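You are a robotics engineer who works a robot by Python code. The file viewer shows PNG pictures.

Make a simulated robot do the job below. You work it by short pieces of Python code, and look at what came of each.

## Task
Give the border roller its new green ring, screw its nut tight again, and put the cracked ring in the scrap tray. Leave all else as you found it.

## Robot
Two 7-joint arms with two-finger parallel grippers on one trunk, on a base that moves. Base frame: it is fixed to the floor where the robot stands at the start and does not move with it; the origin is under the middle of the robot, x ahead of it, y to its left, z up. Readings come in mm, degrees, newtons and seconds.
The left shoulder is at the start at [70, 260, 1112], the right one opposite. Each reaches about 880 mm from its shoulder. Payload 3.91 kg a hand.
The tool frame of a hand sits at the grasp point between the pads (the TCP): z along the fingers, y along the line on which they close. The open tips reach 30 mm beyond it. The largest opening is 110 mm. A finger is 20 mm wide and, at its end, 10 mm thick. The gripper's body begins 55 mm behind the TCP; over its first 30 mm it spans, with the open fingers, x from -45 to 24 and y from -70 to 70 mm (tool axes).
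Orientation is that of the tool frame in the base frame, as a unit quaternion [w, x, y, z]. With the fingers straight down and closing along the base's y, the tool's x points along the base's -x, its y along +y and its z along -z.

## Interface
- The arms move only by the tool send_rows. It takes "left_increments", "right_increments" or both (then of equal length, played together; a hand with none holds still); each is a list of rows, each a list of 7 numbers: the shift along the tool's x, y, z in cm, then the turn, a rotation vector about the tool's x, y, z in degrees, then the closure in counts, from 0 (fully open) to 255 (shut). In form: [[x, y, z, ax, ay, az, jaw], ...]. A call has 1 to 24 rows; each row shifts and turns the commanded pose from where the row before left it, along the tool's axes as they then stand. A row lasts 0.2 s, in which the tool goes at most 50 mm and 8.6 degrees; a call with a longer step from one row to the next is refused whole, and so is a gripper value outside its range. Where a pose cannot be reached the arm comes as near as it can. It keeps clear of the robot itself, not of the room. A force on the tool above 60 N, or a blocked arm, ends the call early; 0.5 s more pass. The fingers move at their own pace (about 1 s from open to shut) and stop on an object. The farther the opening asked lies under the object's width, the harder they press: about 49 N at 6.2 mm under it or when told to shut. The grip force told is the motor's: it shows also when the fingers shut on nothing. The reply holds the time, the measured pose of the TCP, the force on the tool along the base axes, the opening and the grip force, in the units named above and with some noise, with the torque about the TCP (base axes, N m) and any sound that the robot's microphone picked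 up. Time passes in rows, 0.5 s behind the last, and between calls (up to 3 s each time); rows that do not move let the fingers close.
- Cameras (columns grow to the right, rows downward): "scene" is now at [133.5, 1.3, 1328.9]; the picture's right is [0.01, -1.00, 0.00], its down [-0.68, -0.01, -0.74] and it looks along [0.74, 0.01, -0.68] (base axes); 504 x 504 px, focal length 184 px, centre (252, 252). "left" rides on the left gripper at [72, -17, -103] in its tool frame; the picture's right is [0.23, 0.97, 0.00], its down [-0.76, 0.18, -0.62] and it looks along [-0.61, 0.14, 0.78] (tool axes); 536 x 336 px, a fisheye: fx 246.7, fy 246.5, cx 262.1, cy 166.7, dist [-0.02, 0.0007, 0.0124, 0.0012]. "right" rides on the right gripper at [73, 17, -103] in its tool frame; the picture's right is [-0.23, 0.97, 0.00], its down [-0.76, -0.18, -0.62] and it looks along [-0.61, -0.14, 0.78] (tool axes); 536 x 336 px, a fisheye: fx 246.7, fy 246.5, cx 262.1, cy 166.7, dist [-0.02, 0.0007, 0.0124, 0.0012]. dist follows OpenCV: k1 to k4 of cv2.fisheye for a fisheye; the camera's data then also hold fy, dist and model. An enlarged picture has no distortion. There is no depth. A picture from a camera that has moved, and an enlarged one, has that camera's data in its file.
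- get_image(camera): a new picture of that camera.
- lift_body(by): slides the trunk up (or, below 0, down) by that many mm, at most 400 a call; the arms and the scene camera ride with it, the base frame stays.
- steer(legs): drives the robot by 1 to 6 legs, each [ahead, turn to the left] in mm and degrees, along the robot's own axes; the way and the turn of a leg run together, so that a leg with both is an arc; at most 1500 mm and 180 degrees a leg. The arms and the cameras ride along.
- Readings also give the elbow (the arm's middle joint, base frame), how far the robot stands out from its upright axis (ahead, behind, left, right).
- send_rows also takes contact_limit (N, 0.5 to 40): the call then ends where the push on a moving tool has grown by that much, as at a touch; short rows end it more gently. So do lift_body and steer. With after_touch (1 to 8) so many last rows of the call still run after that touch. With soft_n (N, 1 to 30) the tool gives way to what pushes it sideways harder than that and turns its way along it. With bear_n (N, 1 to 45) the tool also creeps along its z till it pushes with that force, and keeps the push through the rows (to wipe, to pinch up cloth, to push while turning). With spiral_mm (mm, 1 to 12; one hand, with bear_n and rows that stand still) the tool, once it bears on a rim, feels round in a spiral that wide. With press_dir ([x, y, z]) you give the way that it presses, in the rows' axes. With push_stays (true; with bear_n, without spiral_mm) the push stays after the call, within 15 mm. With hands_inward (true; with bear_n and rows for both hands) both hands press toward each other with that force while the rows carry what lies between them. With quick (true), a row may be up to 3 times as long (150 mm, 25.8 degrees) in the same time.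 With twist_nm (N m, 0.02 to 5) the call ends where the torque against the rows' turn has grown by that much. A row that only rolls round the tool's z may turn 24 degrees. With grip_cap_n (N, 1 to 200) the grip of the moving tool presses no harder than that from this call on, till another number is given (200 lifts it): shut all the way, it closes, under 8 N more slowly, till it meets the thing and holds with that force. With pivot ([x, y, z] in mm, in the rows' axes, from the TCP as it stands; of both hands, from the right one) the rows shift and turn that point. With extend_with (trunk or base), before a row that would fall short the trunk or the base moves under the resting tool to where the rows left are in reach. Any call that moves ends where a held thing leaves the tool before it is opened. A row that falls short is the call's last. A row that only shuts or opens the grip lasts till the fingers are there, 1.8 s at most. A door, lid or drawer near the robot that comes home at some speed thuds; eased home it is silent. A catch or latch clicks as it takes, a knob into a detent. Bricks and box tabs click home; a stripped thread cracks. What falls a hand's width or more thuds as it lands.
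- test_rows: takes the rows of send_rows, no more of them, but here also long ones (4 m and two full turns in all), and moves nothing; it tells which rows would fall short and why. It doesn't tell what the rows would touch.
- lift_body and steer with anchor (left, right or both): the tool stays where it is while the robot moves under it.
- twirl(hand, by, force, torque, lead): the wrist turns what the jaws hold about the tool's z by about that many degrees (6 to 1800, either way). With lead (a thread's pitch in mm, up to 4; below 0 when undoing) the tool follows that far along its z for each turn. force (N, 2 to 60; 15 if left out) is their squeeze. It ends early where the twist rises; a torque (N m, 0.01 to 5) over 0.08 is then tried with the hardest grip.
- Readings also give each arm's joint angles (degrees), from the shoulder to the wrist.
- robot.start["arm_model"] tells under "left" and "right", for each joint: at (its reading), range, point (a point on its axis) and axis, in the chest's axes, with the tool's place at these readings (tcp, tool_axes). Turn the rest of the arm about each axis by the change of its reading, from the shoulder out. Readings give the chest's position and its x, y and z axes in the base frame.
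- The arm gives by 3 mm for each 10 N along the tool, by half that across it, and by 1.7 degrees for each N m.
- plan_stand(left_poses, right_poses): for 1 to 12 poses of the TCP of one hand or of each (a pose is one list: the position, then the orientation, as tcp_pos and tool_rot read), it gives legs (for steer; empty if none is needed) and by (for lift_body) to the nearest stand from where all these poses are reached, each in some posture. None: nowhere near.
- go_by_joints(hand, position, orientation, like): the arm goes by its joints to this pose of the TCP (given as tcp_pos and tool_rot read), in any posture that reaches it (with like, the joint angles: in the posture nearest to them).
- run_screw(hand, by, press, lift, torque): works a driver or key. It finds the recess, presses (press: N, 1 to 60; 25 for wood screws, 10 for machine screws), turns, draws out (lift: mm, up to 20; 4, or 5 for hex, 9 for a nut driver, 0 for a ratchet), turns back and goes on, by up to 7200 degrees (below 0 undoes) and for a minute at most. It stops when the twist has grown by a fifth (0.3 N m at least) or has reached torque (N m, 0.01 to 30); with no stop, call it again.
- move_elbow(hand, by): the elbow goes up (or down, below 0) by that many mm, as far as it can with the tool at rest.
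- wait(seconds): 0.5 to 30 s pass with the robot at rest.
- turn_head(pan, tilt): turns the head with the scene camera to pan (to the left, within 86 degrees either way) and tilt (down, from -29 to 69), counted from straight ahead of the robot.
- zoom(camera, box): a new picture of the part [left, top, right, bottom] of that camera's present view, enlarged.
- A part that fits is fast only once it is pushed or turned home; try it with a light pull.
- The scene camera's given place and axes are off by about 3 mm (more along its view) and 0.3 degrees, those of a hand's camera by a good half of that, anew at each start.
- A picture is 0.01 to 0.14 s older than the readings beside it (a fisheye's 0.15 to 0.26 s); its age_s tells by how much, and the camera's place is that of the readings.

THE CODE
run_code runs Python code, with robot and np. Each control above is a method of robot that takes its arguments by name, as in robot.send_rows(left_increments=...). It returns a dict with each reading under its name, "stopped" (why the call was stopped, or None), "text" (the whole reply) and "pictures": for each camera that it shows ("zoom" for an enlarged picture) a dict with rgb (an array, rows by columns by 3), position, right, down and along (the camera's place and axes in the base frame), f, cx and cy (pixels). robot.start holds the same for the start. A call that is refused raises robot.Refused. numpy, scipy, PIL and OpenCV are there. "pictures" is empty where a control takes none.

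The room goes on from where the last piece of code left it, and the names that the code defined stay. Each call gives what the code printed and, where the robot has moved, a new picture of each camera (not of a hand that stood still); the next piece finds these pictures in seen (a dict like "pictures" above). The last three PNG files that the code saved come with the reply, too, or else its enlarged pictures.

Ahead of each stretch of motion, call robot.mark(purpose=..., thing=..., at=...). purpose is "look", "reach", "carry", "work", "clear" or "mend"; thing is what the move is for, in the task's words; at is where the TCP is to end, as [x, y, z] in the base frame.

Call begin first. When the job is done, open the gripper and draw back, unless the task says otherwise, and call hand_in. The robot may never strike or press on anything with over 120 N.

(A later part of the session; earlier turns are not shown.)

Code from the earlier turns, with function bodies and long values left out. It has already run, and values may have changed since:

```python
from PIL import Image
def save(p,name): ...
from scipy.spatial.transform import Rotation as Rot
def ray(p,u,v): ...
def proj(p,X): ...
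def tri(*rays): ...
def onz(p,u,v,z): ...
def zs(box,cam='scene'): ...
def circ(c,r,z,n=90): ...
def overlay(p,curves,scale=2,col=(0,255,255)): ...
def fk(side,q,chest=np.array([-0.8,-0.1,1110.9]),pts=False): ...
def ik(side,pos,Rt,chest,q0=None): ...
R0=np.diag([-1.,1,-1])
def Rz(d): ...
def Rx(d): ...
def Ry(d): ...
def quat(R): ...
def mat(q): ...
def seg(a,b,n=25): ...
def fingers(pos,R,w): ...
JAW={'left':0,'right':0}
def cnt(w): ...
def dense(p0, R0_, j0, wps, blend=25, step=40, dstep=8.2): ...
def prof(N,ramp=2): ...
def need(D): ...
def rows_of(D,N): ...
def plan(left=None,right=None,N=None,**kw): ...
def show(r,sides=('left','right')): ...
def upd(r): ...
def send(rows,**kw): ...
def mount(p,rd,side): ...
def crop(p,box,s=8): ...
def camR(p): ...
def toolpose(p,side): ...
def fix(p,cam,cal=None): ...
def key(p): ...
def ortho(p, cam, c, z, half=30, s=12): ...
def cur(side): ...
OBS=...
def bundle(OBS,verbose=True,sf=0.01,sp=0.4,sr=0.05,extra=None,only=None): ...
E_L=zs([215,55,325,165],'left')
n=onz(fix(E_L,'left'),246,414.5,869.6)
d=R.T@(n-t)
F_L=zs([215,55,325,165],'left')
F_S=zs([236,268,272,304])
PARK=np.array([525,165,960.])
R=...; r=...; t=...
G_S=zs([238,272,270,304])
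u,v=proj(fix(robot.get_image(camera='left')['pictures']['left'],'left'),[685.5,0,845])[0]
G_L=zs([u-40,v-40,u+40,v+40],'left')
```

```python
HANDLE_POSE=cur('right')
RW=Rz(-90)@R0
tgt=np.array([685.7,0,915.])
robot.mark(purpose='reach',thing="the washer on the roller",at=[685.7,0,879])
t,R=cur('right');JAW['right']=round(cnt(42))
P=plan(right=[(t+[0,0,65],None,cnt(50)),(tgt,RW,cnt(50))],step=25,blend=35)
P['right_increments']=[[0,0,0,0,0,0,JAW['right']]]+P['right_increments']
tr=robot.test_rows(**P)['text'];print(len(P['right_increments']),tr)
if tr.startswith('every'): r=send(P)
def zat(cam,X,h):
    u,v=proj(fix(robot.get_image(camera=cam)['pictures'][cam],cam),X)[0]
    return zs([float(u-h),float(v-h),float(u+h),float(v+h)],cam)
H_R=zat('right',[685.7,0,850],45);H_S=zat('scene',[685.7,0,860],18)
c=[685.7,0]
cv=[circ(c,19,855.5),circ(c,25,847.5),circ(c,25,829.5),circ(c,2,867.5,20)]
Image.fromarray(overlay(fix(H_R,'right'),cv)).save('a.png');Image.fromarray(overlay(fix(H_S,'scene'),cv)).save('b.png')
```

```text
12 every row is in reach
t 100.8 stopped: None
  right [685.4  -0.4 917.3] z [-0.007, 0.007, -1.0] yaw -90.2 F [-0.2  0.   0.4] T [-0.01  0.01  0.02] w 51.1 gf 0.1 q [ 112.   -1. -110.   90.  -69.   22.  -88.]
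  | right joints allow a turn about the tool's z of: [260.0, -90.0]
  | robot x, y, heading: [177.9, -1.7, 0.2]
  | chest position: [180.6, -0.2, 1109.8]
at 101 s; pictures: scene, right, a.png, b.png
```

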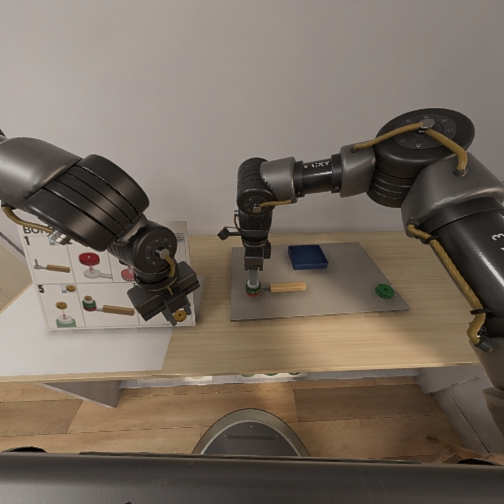

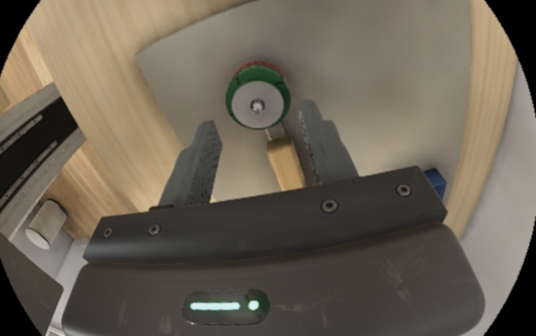

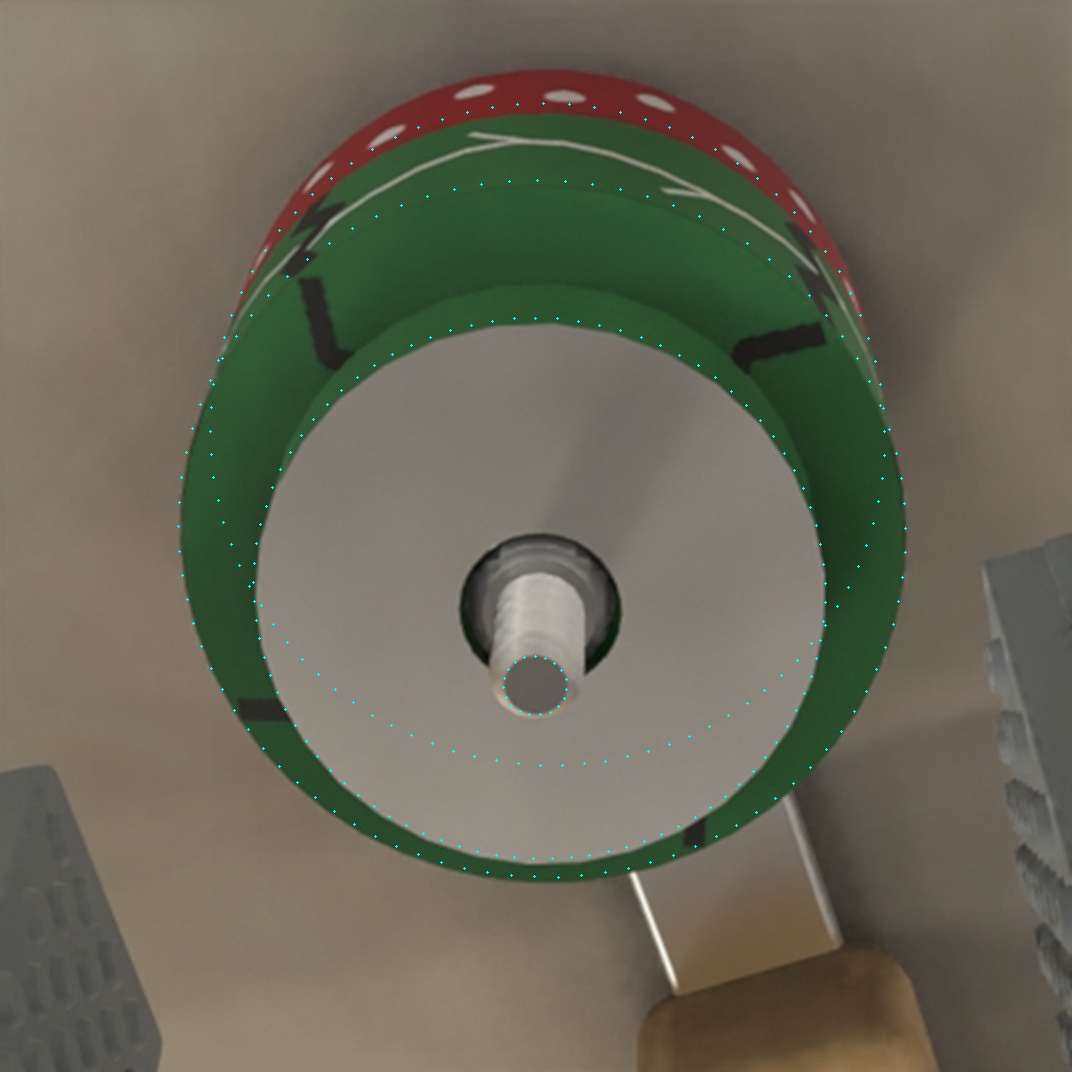

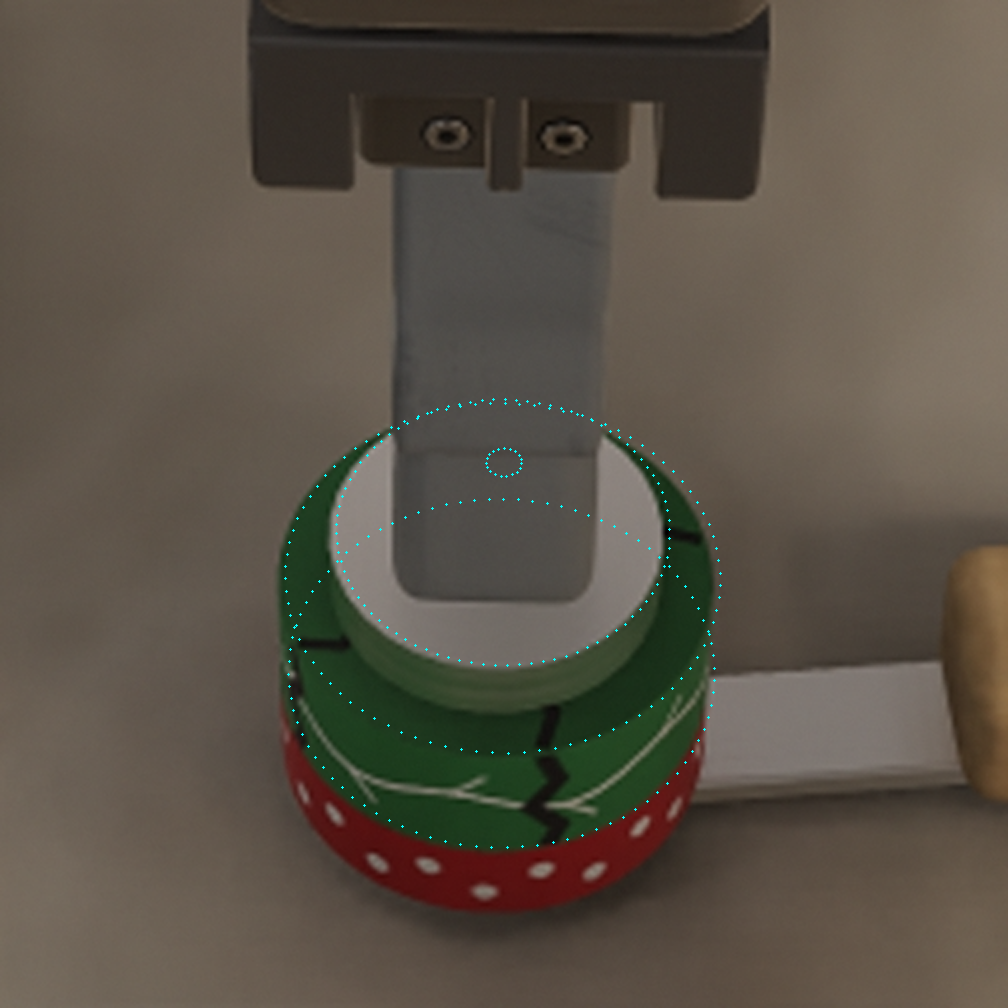

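```python
AX=onz(fix(H_R,'right'),270.3,303,855.5);print(AX,toolpose(H_R,'right')[0])
tgt=np.array([685.7,0.1,879.0])
r=send(plan(right=[(tgt,RW,cnt(45))],step=14))
print(cur('right')[0])
I_R=zs([195,60,325,190],'right');I_S=zat('scene',[685.7,0,850],18);I_L=zat('left',[685.7,0,850],40)
t,R=toolpose(I_R,'right');c=t+R[:,2]*(t[2]-855.5)
Image.fromarray(overlay(fix(I_R,'right'),[circ(c,19,855.5),circ(c,25,847.5),circ(c,2,867.5,20)])).save('a.png')
def pair(a,b,name):
    f=lambda p:np.pad(p,((0,536-p.shape[0]),(0,536-p.shape[1]),(0,0)))
    Image.fromarray(np.hstack([f(a['rgb']),f(b['rgb'])])).save(name)
pair(I_S,I_L,'b.png')
```

```text
[685.8   -0.02 855.5 ] [687.29   0.37 916.51]
t 102.1 stopped: None
  right [686.6  -0.6 879.5] z [0.003, 0.006, -1.0] yaw -90.2 F [-0.2  0.4 -0.4] T [-0.04  0.    0.  ] w 44.9 gf 0.1 q [ 108.   -2. -112.   91.  -67.   18.  -87.]
  | right joints allow a turn about the tool's z of: [260.0, -100.0]
  | robot x, y, heading: [177.9, -1.7, 0.2]
  | chest position: [180.5, 0.3, 1109.8]
[686.43   0.4  878.57]
at 102 s; pictures: scene, right, a.png, b.png
```

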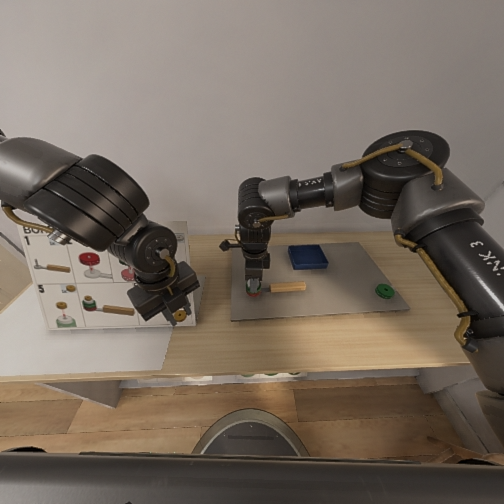

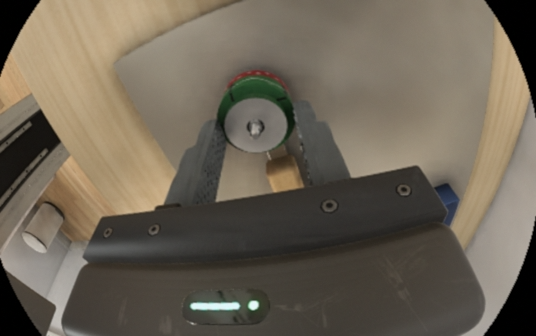

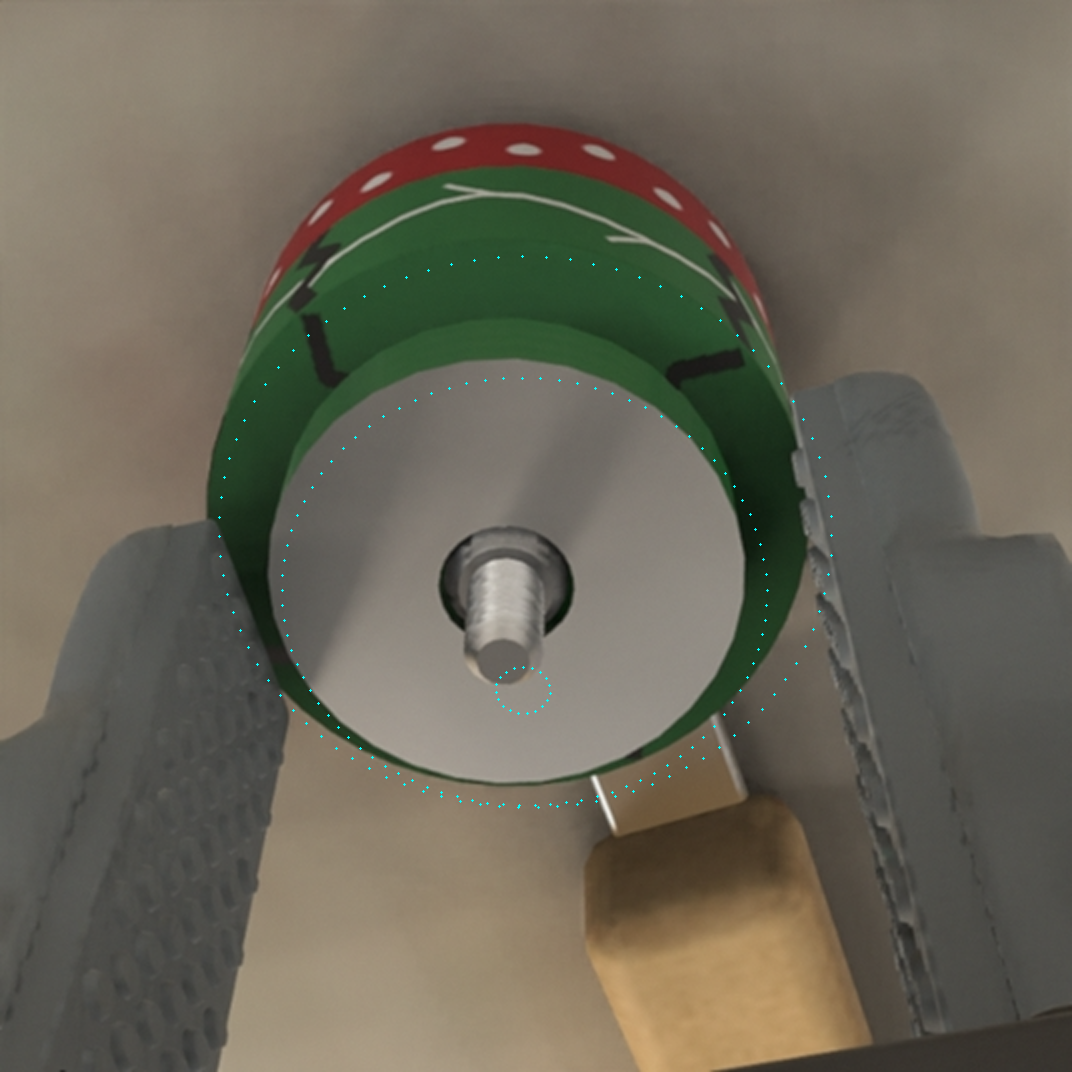

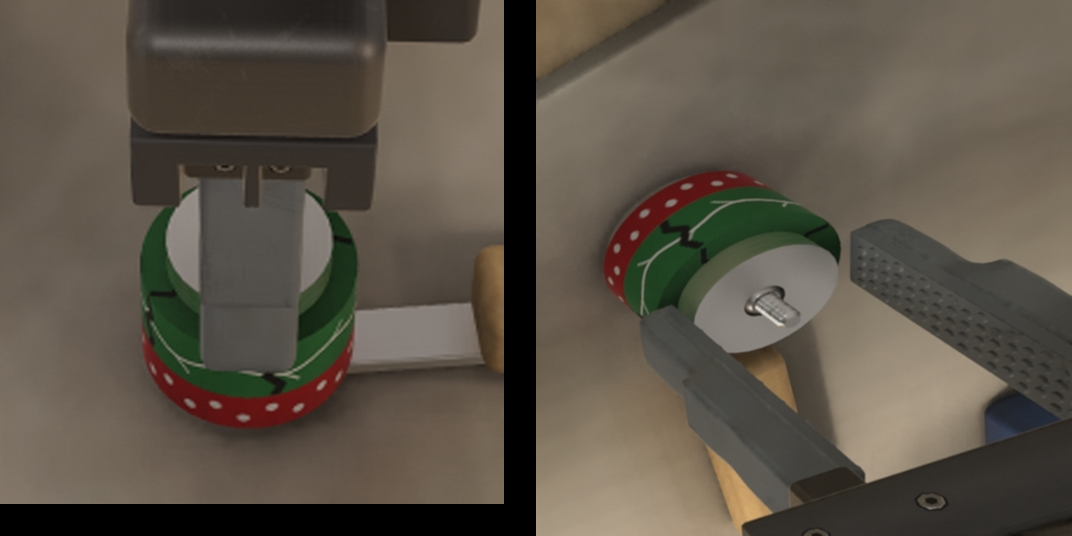

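```python
OBS+=[('right',H_R,(270.3,303.5),'p_w'),('right',H_R,(267.8,342),'p_s'),('right',I_R,(253.2,291.8),'p_w'),('right',I_R,(251.2,330.8),'p_s'),
('left',I_L,(229,301),'p_w'),('left',I_L,(254,318),'p_s'),('scene',I_S,(249.7,240.5),'p_w'),
('left',I_L,(315,232),('f','right',I_R,1,1,44.9)),('left',I_L,(315,278),('f','right',I_R,-1,1,44.9)),('left',I_L,(139,306),('f','right',I_R,1,-1,44.9)),
('right',I_R,(109.5,259),('f','right',I_R,1,-1,44.9)),('right',I_R,(395.5,197),('f','right',I_R,1,1,44.9)),
('scene',I_S,(248.5,371),('f','right',I_R,0,-1,44.9+14))]
ex=lambda X:list((X['p_s']-X['p_w']-[0,0,12])/[.4,.4,.3])+[(X['p_s'][2]-X['stud'][2])/.1,(X['nut'][2]-X['stud'][2]-2)/.2]
cal,X,S=bundle(OBS,extra=ex,only=('p_','n'))
k=key(I_R);print(S[k],toolpose(I_R,'right')[0],S[key(H_R)])
t,R=toolpose(I_R,'right');Q=Rot.from_rotvec(S[k][3:],degrees=True).as_matrix();t2=I_R['position']+S[k][:3]+Q@(t-I_R['position']);R2=Q@R
print('washer top in tool',R2.T@(X['p_w']-t2))
```

```text
big scene tBL [-0.21 -1.54  0.12]
   big scene (-1, 1, 58.7) [0.54 0.8  0.14]
   big scene (1, 1, 40.0) [ 0.47 -1.02  0.44]
   big right (-1, -1, 42.0) [-0.22 -0.41  0.04]
   big left p_w [ 0.19  0.32 -0.24]
   big left p_s [ 0.25 -0.48  0.7 ]
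   big scene p_w [-0.27  0.15 -0.21]
   big left (1, 1, 44.9) [-0.35  0.58 -0.83]
   big left (-1, 1, 44.9) [-0.74 -0.09 -0.4 ]
   big left (1, -1, 44.9) [-0.72  0.95 -1.3 ]
   big scene (0, -1, 58.9) [ 1.41 -0.62  1.  ]
cost 83.55375607043007 {'scene': array([ 1.77,  0.73,  6.86,  0.11,  0.04, -0.17, -0.  ]), 'left': array([-0.35,  0.  , -5.41,  0.09, -0.15,  0.22, -0.  ]), 'right': array([ 1.77,  1.95, -0.5 ,  0.03,  0.05, -0.06, -0.  ])} [ 9.62  0.85 30.24]
new [ 686.58 -432.31  828.72] [0.86 1.71 1.26]
nut [684.58   0.71 868.56] [0.35 0.34 0.6 ]
p_s [685.22   0.93 866.41] [0.3  0.37 0.59]
p_w [685.39   0.58 854.81] [0.3  0.36 0.61]
[ 0.11 -1.18  1.35 -0.07 -0.    0.01] [686.37   0.73 878.26] [-0.3   0.69 -0.27  0.03  0.01 -0.01]
washer top in tool [ 1.01 -1.19 24.88]
at 102 s; pictures: none, as the robot has not moved
```

```python
CAL=cal
r=send({'right_increments':[[0.06,-0.12,0.2,0,0,0,round(cnt(42))],[0,0,0,0,0,0,round(cnt(34.5))]]})
J_R=zs([195,60,325,190],'right');J_L=zat('left',[685.7,0,850],40)
WGRIP=cur('right');print(WGRIP[0])
WSPOT=np.array([762,-40.])
robot.mark(purpose='carry',thing="the washer",at=[762,-40,841])
if 34<r['right_grip_width']<39:
    r=send({'right_increments':[[0,0,-0.5,0,0,0,JAW['right']]]*3},contact_limit=4)
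    K_L=zat('left',[685.7,0,850],40);pair(J_L,K_L,'b.png')
K_R=zs([195,60,325,190],'right');pair(J_R,K_R,'a.png')
```

```text
t 102.9 stopped: None
  right [682.6  -0.2 878.7] z [0.0, 0.006, -1.0] yaw -90.2 F [ 1.  -0.1  3. ] T [-0.02  0.03 -0.03] w 36.8 gf 19.0 q [ 108.   -2. -112.   91.  -67.   18.  -87.]
  | right joints allow a turn about the tool's z of: [260.0, -100.0]
  | robot x, y, heading: [177.9, -1.7, 0.2]
  | chest position: [180.3, 0.2, 1109.8]
[683.39   0.12 877.08]
t 103.9 stopped: None
  right [684.7  -1.7 892.6] z [0.003, 0.006, -1.0] yaw -90.2 F [-0.3 -0.3 -0.2] T [0.03 0.02 0.01] w 36.5 gf 18.5 q [ 109.   -1. -111.   91.  -68.   19.  -87.]
  | right joints allow a turn about the tool's z of: [260.0, -100.0]
  | robot x, y, heading: [177.9, -1.7, 0.2]
  | chest position: [180.5, 0.3, 1109.7]
at 104 s; pictures: scene, right, b.png, a.png
```

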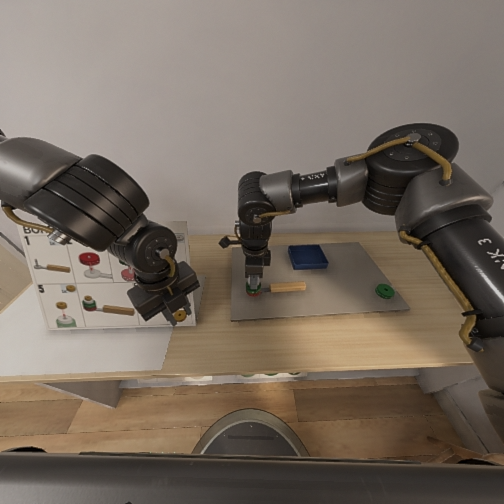

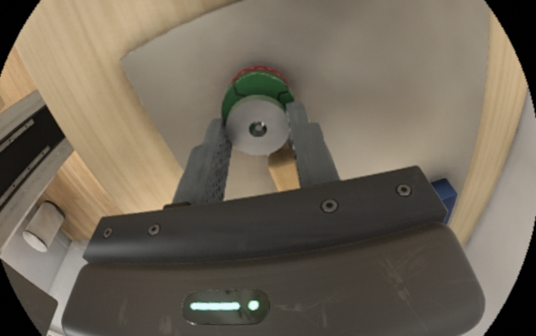

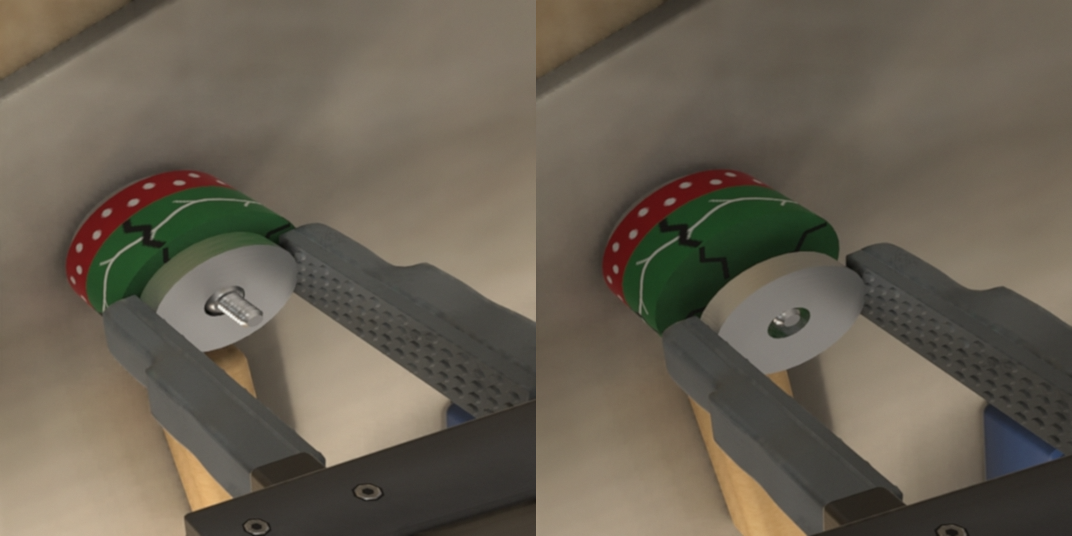

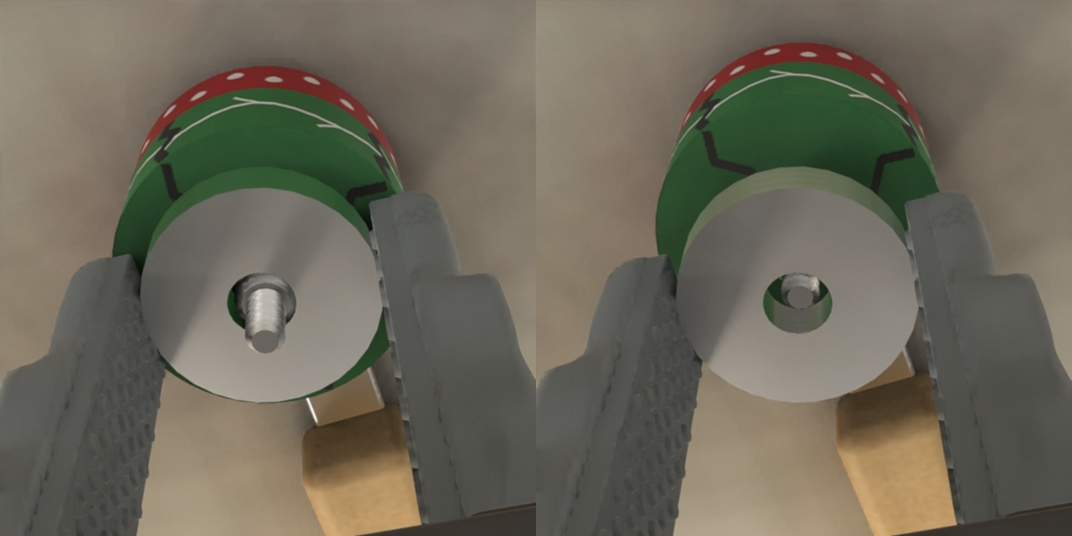

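```python
t,R=cur('right')
P=plan(right=[(t+[0,0,25],None,None),([762,-40,t[2]+20],RW,None),([762,-40,848],RW,None)],step=22,blend=[13,40])
r=send(P)
r=send({'right_increments':[[0,0,0.2,0,0,0,JAW['right']]]*5},contact_limit=2.5)
print(cur('right')[0])
pair(zs([195,60,325,190],'right'),zat('left',[762,-40,815],30),'a.png')
```

```text
t 106.4 stopped: None
  right [764.5 -38.6 847.1] z [0.004, -0.004, -1.0] yaw -90.2 F [0.1 0.3 0.3] T [-0.01 -0.01 -0.02] w 36.5 gf 18.4 q [ 104.   -2. -120.   73.  -65.   22. -104.]
  | right joints allow a turn about the tool's z of: [280.0, -80.0]
  | robot x, y, heading: [177.9, -1.7, 0.2]
  | chest position: [180.5, 0.3, 1109.8]
t 108.0 stopped: stopped in row 5 (right hand): the force on the tool changed by as much as was asked; the commanded pose now lies on the row's line, as far along as the tool got
  right [762.7 -38.9 842.2] z [0.004, -0.004, -1.0] yaw -90.2 F [-0.1  0.4  0.7] T [-0.05  0.01  0.02] w 36.5 gf 19.0 q [ 104.   -2. -120.   73.  -65.   21. -104.]
  | right joints allow a turn about the tool's z of: [280.0, -80.0]
  | robot x, y, heading: [177.9, -1.7, 0.2]
  | chest position: [180.4, 0.2, 1109.7]
  | stopped in row 5 (right hand): the force on the tool changed by as much as was asked; the commanded pose now lies on the row's line, as far along as the tool got
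[762.36 -38.06 841.71]
at 108 s; pictures: scene, right, a.png
```

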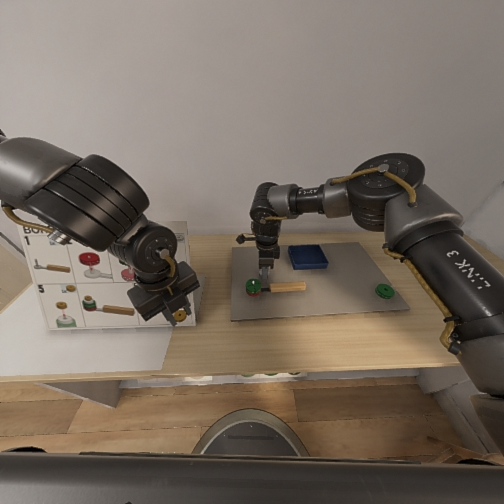

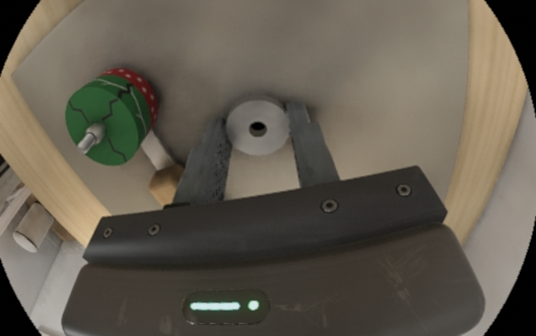

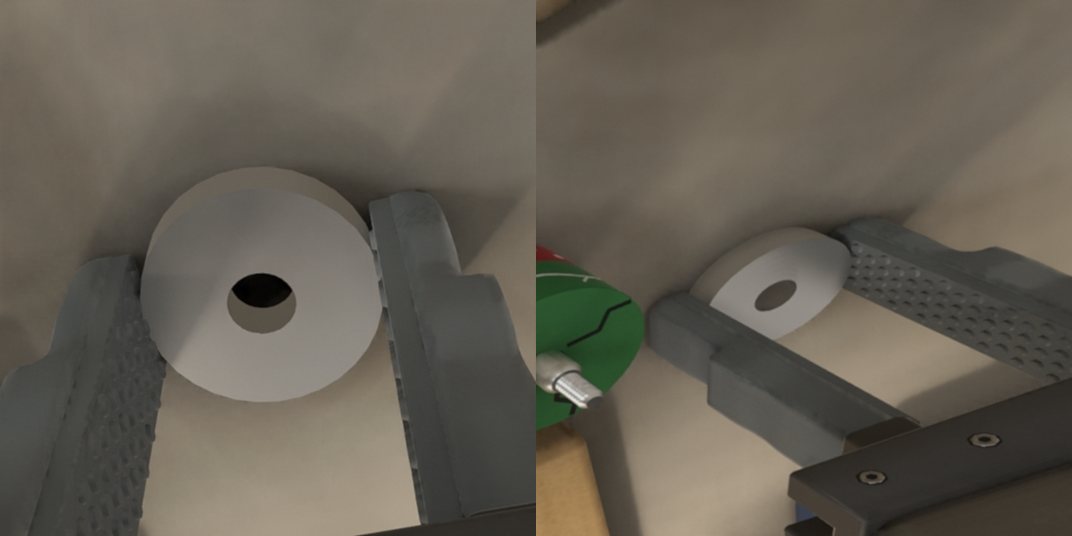

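```python
WPOSE=cur('right')
robot.mark(purpose='reach',thing="the cracked ring",at=[685.2,0.3,863.5])
t,R=WPOSE;JAW['right']=round(cnt(48))
P=plan(right=[([t[0],t[1],925],None,cnt(62)),([685.0,0.3,925],RW,cnt(62)),([685.0,0.3,863.8],RW,cnt(62))],step=24,blend=[30,28])
P['right_increments']=[[0,0,-0.05,0,0,0,JAW['right']]]+P['right_increments']
r=send(P);print(cur('right')[0])
L_R=zs([180,55,340,215],'right');L_S=zat('scene',[685.7,0,840],18);L_L=zat('left',[685.7,0,845],40)
t,R=toolpose(L_R,'right');c=t+R[:,2]*(t[2]-847.5)
Image.fromarray(overlay(fix(L_R,'right'),[circ(c,25,847.5),circ(c,25,829.5),circ(c,2,867.2,20)])).save('a.png');pair(L_S,L_L,'b.png')
```

```text
t 111.1 stopped: None
  right [685.7   0.3 866.4] z [-0.003, 0.0, -1.0] yaw -90.0 F [-0.3  0.4  0.4] T [0.01 0.02 0.02] w 63.0 gf 0.0 q [ 106.   -2. -112.   89.  -68.   17.  -88.]
  | right joints allow a turn about the tool's z of: [260.0, -90.0]
  | robot x, y, heading: [177.9, -1.7, 0.2]
  | chest position: [180.6, 0.2, 1109.8]
[685.46   0.67 866.04]
at 111 s; pictures: scene, right, a.png, b.png
```

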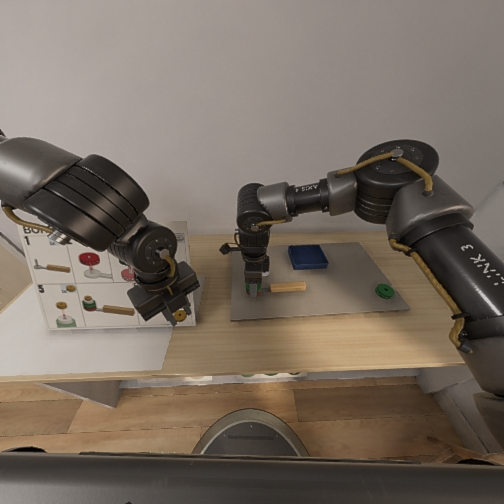

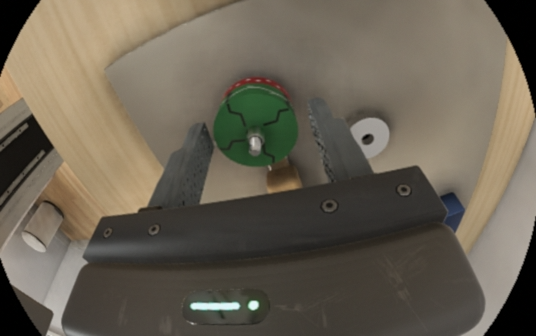

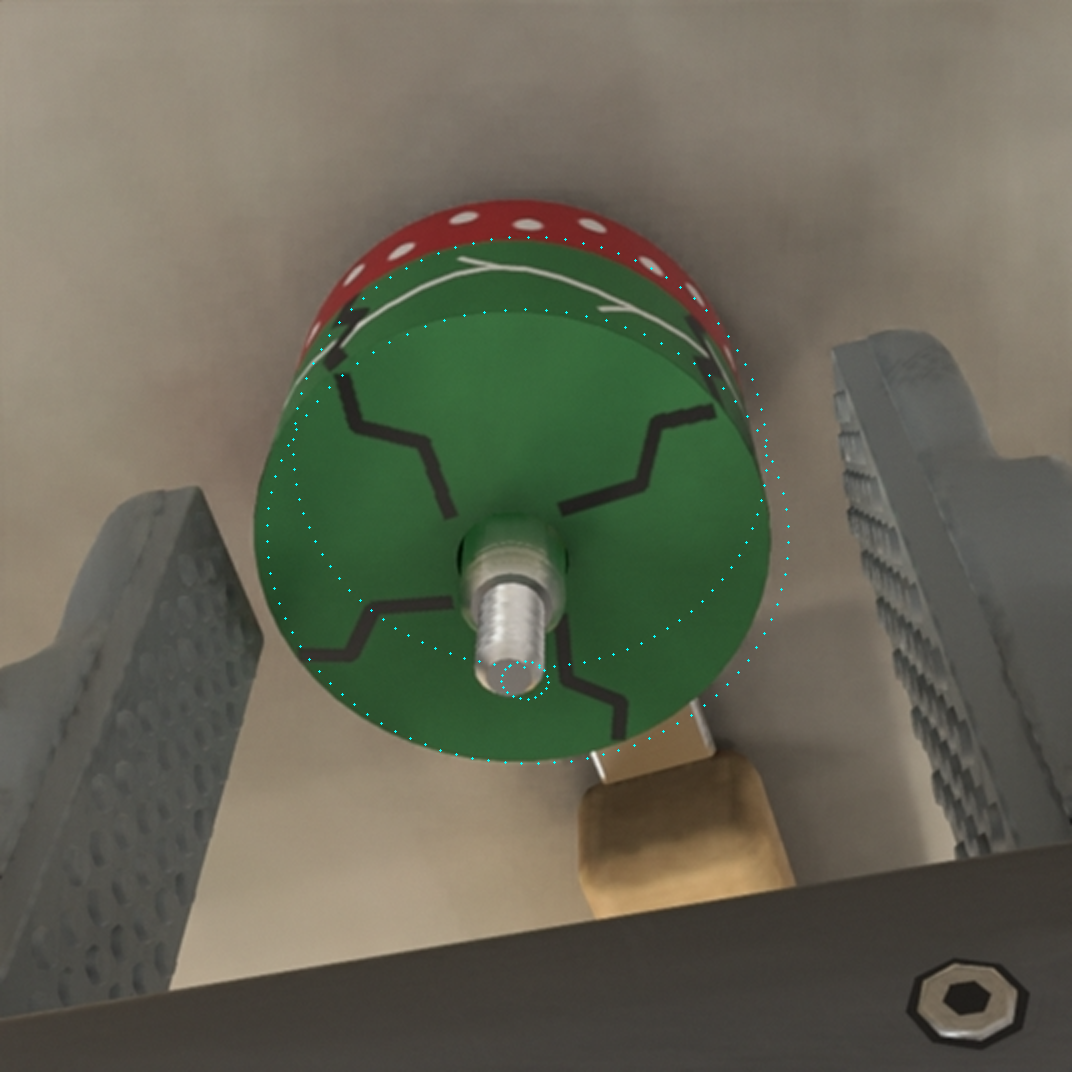

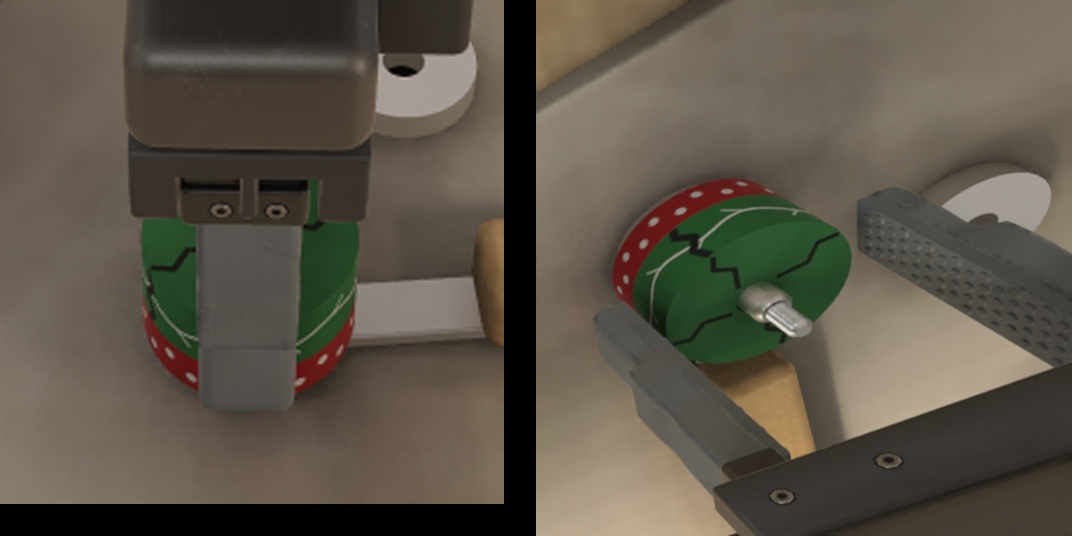

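```python
r=send({'right_increments':[[-0.02,-0.11,0.2,0,0,0,round(cnt(55))],[0,0,0,0,0,0,round(cnt(46.5))]]})
RGRIP=cur('right');print(RGRIP[0])
M_R=zs([180,55,340,215],'right');M_L=zat('left',[685.7,0,845],40)
robot.mark(purpose='carry',thing="the cracked ring",at=[838,-207,849])
if 46<r['right_grip_width']<51:
    r=send({'right_increments':[[0,0,-0.5,0,0,0,JAW['right']]]*6},contact_limit=4)
N_R=zs([180,55,340,215],'right');N_L=zat('left',[685.7,0,845],40)
pair(M_R,N_R,'a.png');pair(M_L,N_L,'b.png')
T_S=zat('scene',[840,-207,825],25)
tc=[X[k] for k in ('tFL','tBL','tBR','tFR','tFL')]
Image.fromarray(overlay(fix(T_S,'scene'),[seg(a,b) for a,b in zip(tc,tc[1:])],scale=1)).save('c.png');print(np.array(tc),np.mean(tc[:4],0))
```

```text
t 112.1 stopped: None
  right [685.5   0.  865.3] z [-0.003, -0.0, -1.0] yaw -89.8 F [-0.4 -0.4  3.4] T [-0.01  0.03 -0.01] w 48.6 gf 17.5 q [ 106.   -2. -112.   90.  -68.   16.  -88.]
  | right joints allow a turn about the tool's z of: [260.0, -90.0]
  | robot x, y, heading: [177.9, -1.7, 0.2]
  | chest position: [180.3, 0.2, 1109.8]
[685.53   0.88 864.88]
t 113.7 stopped: None
  right [685.5  -0.1 892.8] z [-0.003, -0.0, -1.0] yaw -89.8 F [-0.2 -1.1 -0.8] T [ 0.   -0.02  0.02] w 48.6 gf 18.0 q [ 109.   -1. -110.   90.  -70.   19.  -88.]
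  | right joints allow a turn about the tool's z of: [260.0, -90.0]
  | robot x, y, heading: [177.9, -1.7, 0.2]
  | chest position: [180.5, 0.2, 1109.8]
[[ 782.64 -148.74  839.81]
 [ 886.14 -140.37  841.32]
 [ 899.24 -265.84  838.49]
 [ 792.19 -272.24  840.8 ]
 [ 782.64 -148.74  839.81]] [ 840.05 -206.8   840.11]
at 114 s; pictures: scene, right, a.png, b.png, c.png
```

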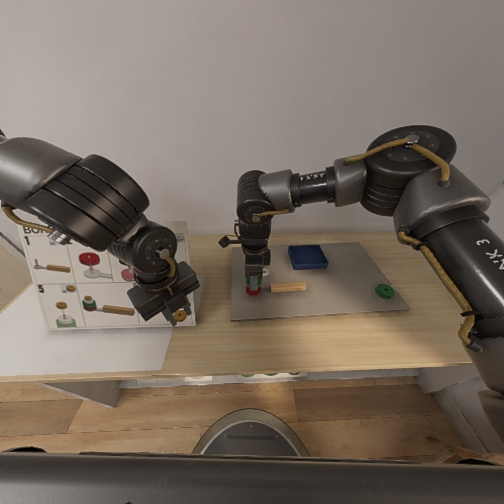

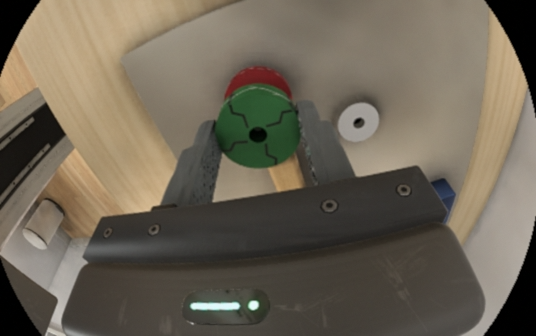

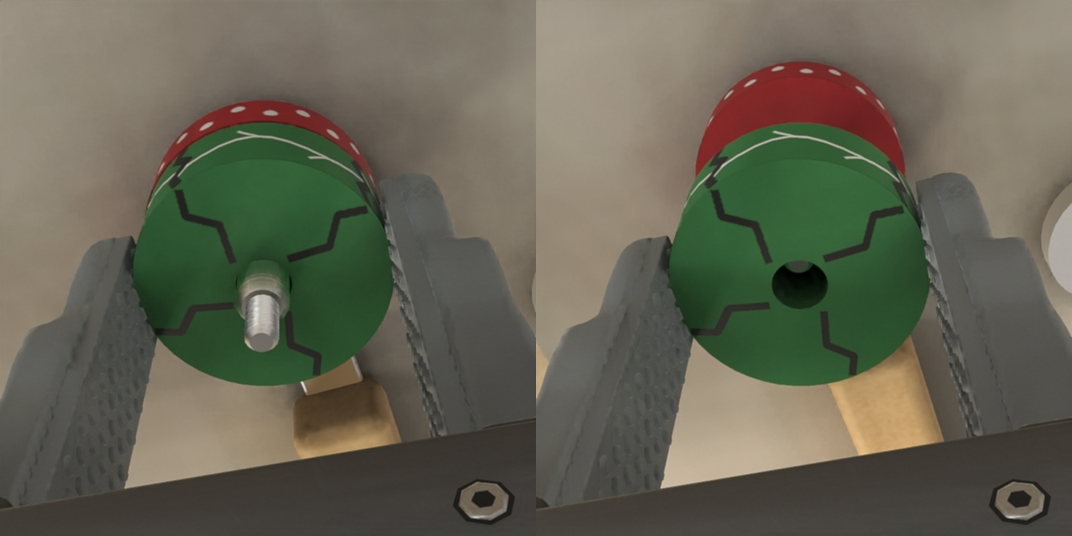

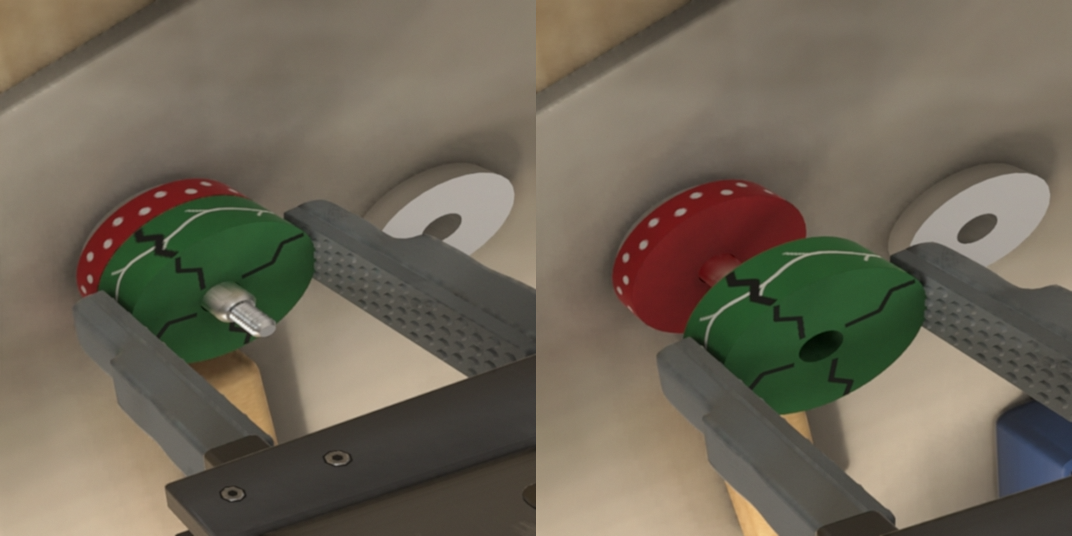

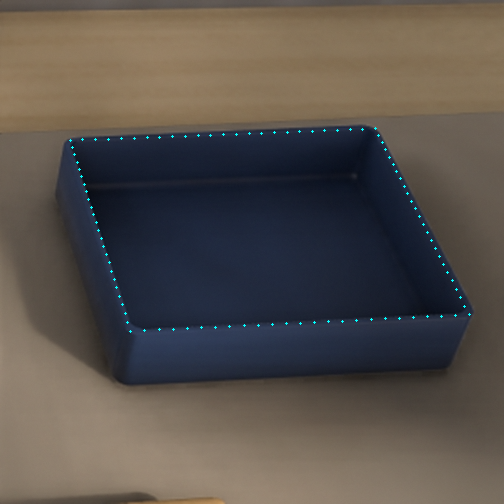

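```python
t,R=cur('right');RT=Rz(-130)@R0
P=plan(right=[([t[0],t[1],935],None,None),([839,-207,925],RT,None),([839,-207,857],RT,None)],step=30,blend=[22,40])
tr=robot.test_rows(**P)['text'];print(len(P['right_increments']),tr)
if tr.startswith('every'):
    r=send(P)
    r=send({'right_increments':[[0,0,0.2,0,0,0,JAW['right']]]*7},contact_limit=2.5)
    print(cur('right')[0])
    pair(zat('scene',[840,-207,825],25),zat('scene',[686,-432,822],16),'a.png')
```

```text
14 every row is in reach
t 117.1 stopped: None
  right [ 838.2 -207.4  856.5] z [0.004, -0.005, -1.0] yaw -129.9 F [ 0.   0.1 -0.9] T [-0.04  0.01  0.04] w 48.6 gf 17.5 q [ 104.   11. -125.   60.  -67.   27.  -89.]
  | right joints allow a turn about the tool's z of: [270.0, -90.0]
  | robot x, y, heading: [177.9, -1.7, 0.2]
  | chest position: [180.5, 0.1, 1110.5]
t 118.6 stopped: stopped in row 5 (right hand): the force on the tool changed by as much as was asked; the commanded pose now lies on the row's line, as far along as the tool got
  right [ 840.1 -209.1  850.3] z [0.003, -0.003, -1.0] yaw -130.1 F [ 0.2 -0.5  0.7] T [ 0.    0.03 -0.02] w 48.6 gf 17.5 q [ 103.   11. -126.   60.  -67.   27.  -89.]
  | right joints allow a turn about the tool's z of: [270.0, -90.0]
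  | robot x, y, heading: [177.9, -1.7, 0.2]
  | chest position: [180.5, 0.2, 1110.4]
  | stopped in row 5 (right hand): the force on the tool changed by as much as was asked; the commanded pose now lies on the row's line, as far along as the tool got
[ 839.57 -207.41  850.65]
at 119 s; pictures: scene, right, a.png
```

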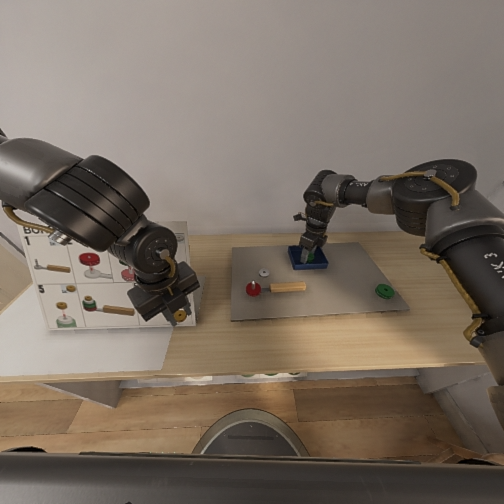

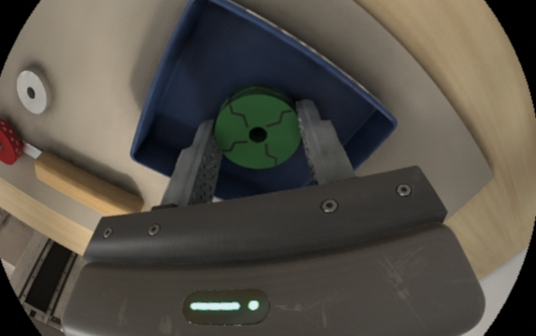

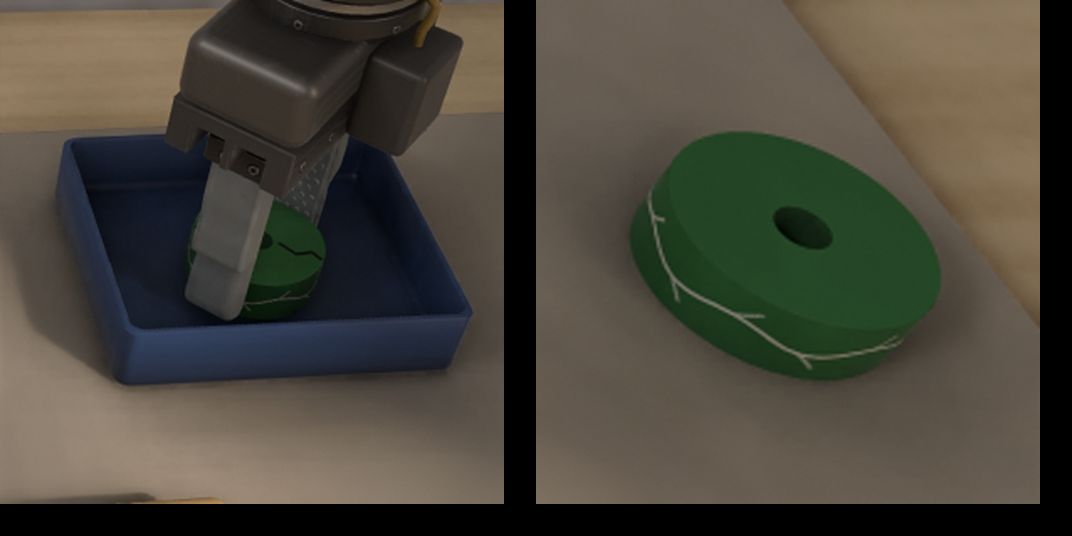

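```python
t,R=cur('right')
robot.mark(purpose='reach',thing="the new green ring",at=[686.3,-431.8,846])
JAW['right']=round(cnt(58))
P=plan(right=[([t[0],t[1],910],None,cnt(60)),([686.3,-431.8,905],RT,cnt(68)),([686.3,-431.8,847],RT,cnt(68))],step=30,blend=[30,35])
P['right_increments']=[[0,0,0,0,0,0,JAW['right']]]+P['right_increments']
tr=robot.test_rows(**P)['text'];print(len(P['right_increments']),tr)
if tr.startswith('every'): r=send(P)
print(cur('right')[0])
O_R=zs([180,55,340,215],'right');O_S=zat('scene',[686,-432,825],22)
t,R=toolpose(O_R,'right');c=t+R[:,2]*(t[2]-829.5)
Image.fromarray(overlay(fix(O_R,'right'),[circ(c,25,829.5),circ(c,25,811.5),circ(c,5.4,829.5,30)])).save('a.png');pair(O_S,zat('scene',[840,-207,825],25),'b.png')
```

```text
16 every row is in reach
t 122.9 stopped: None
  right [ 685.6 -433.2  849.3] z [-0.002, -0.001, -1.0] yaw -130.0 F [-0.8  0.  -0.5] T [ 0.03 -0.01 -0.03] w 66.8 gf 0.0 q [ 113.   52. -128.  100.  -69.   11.  -95.]
  | right joints allow a turn about the tool's z of: [270.0, -80.0]
  | robot x, y, heading: [177.9, -1.7, 0.2]
  | chest position: [180.6, 0.1, 1110.1]
[ 685.59 -431.58  849.9 ]
at 123 s; pictures: scene, right, a.png, b.png
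```

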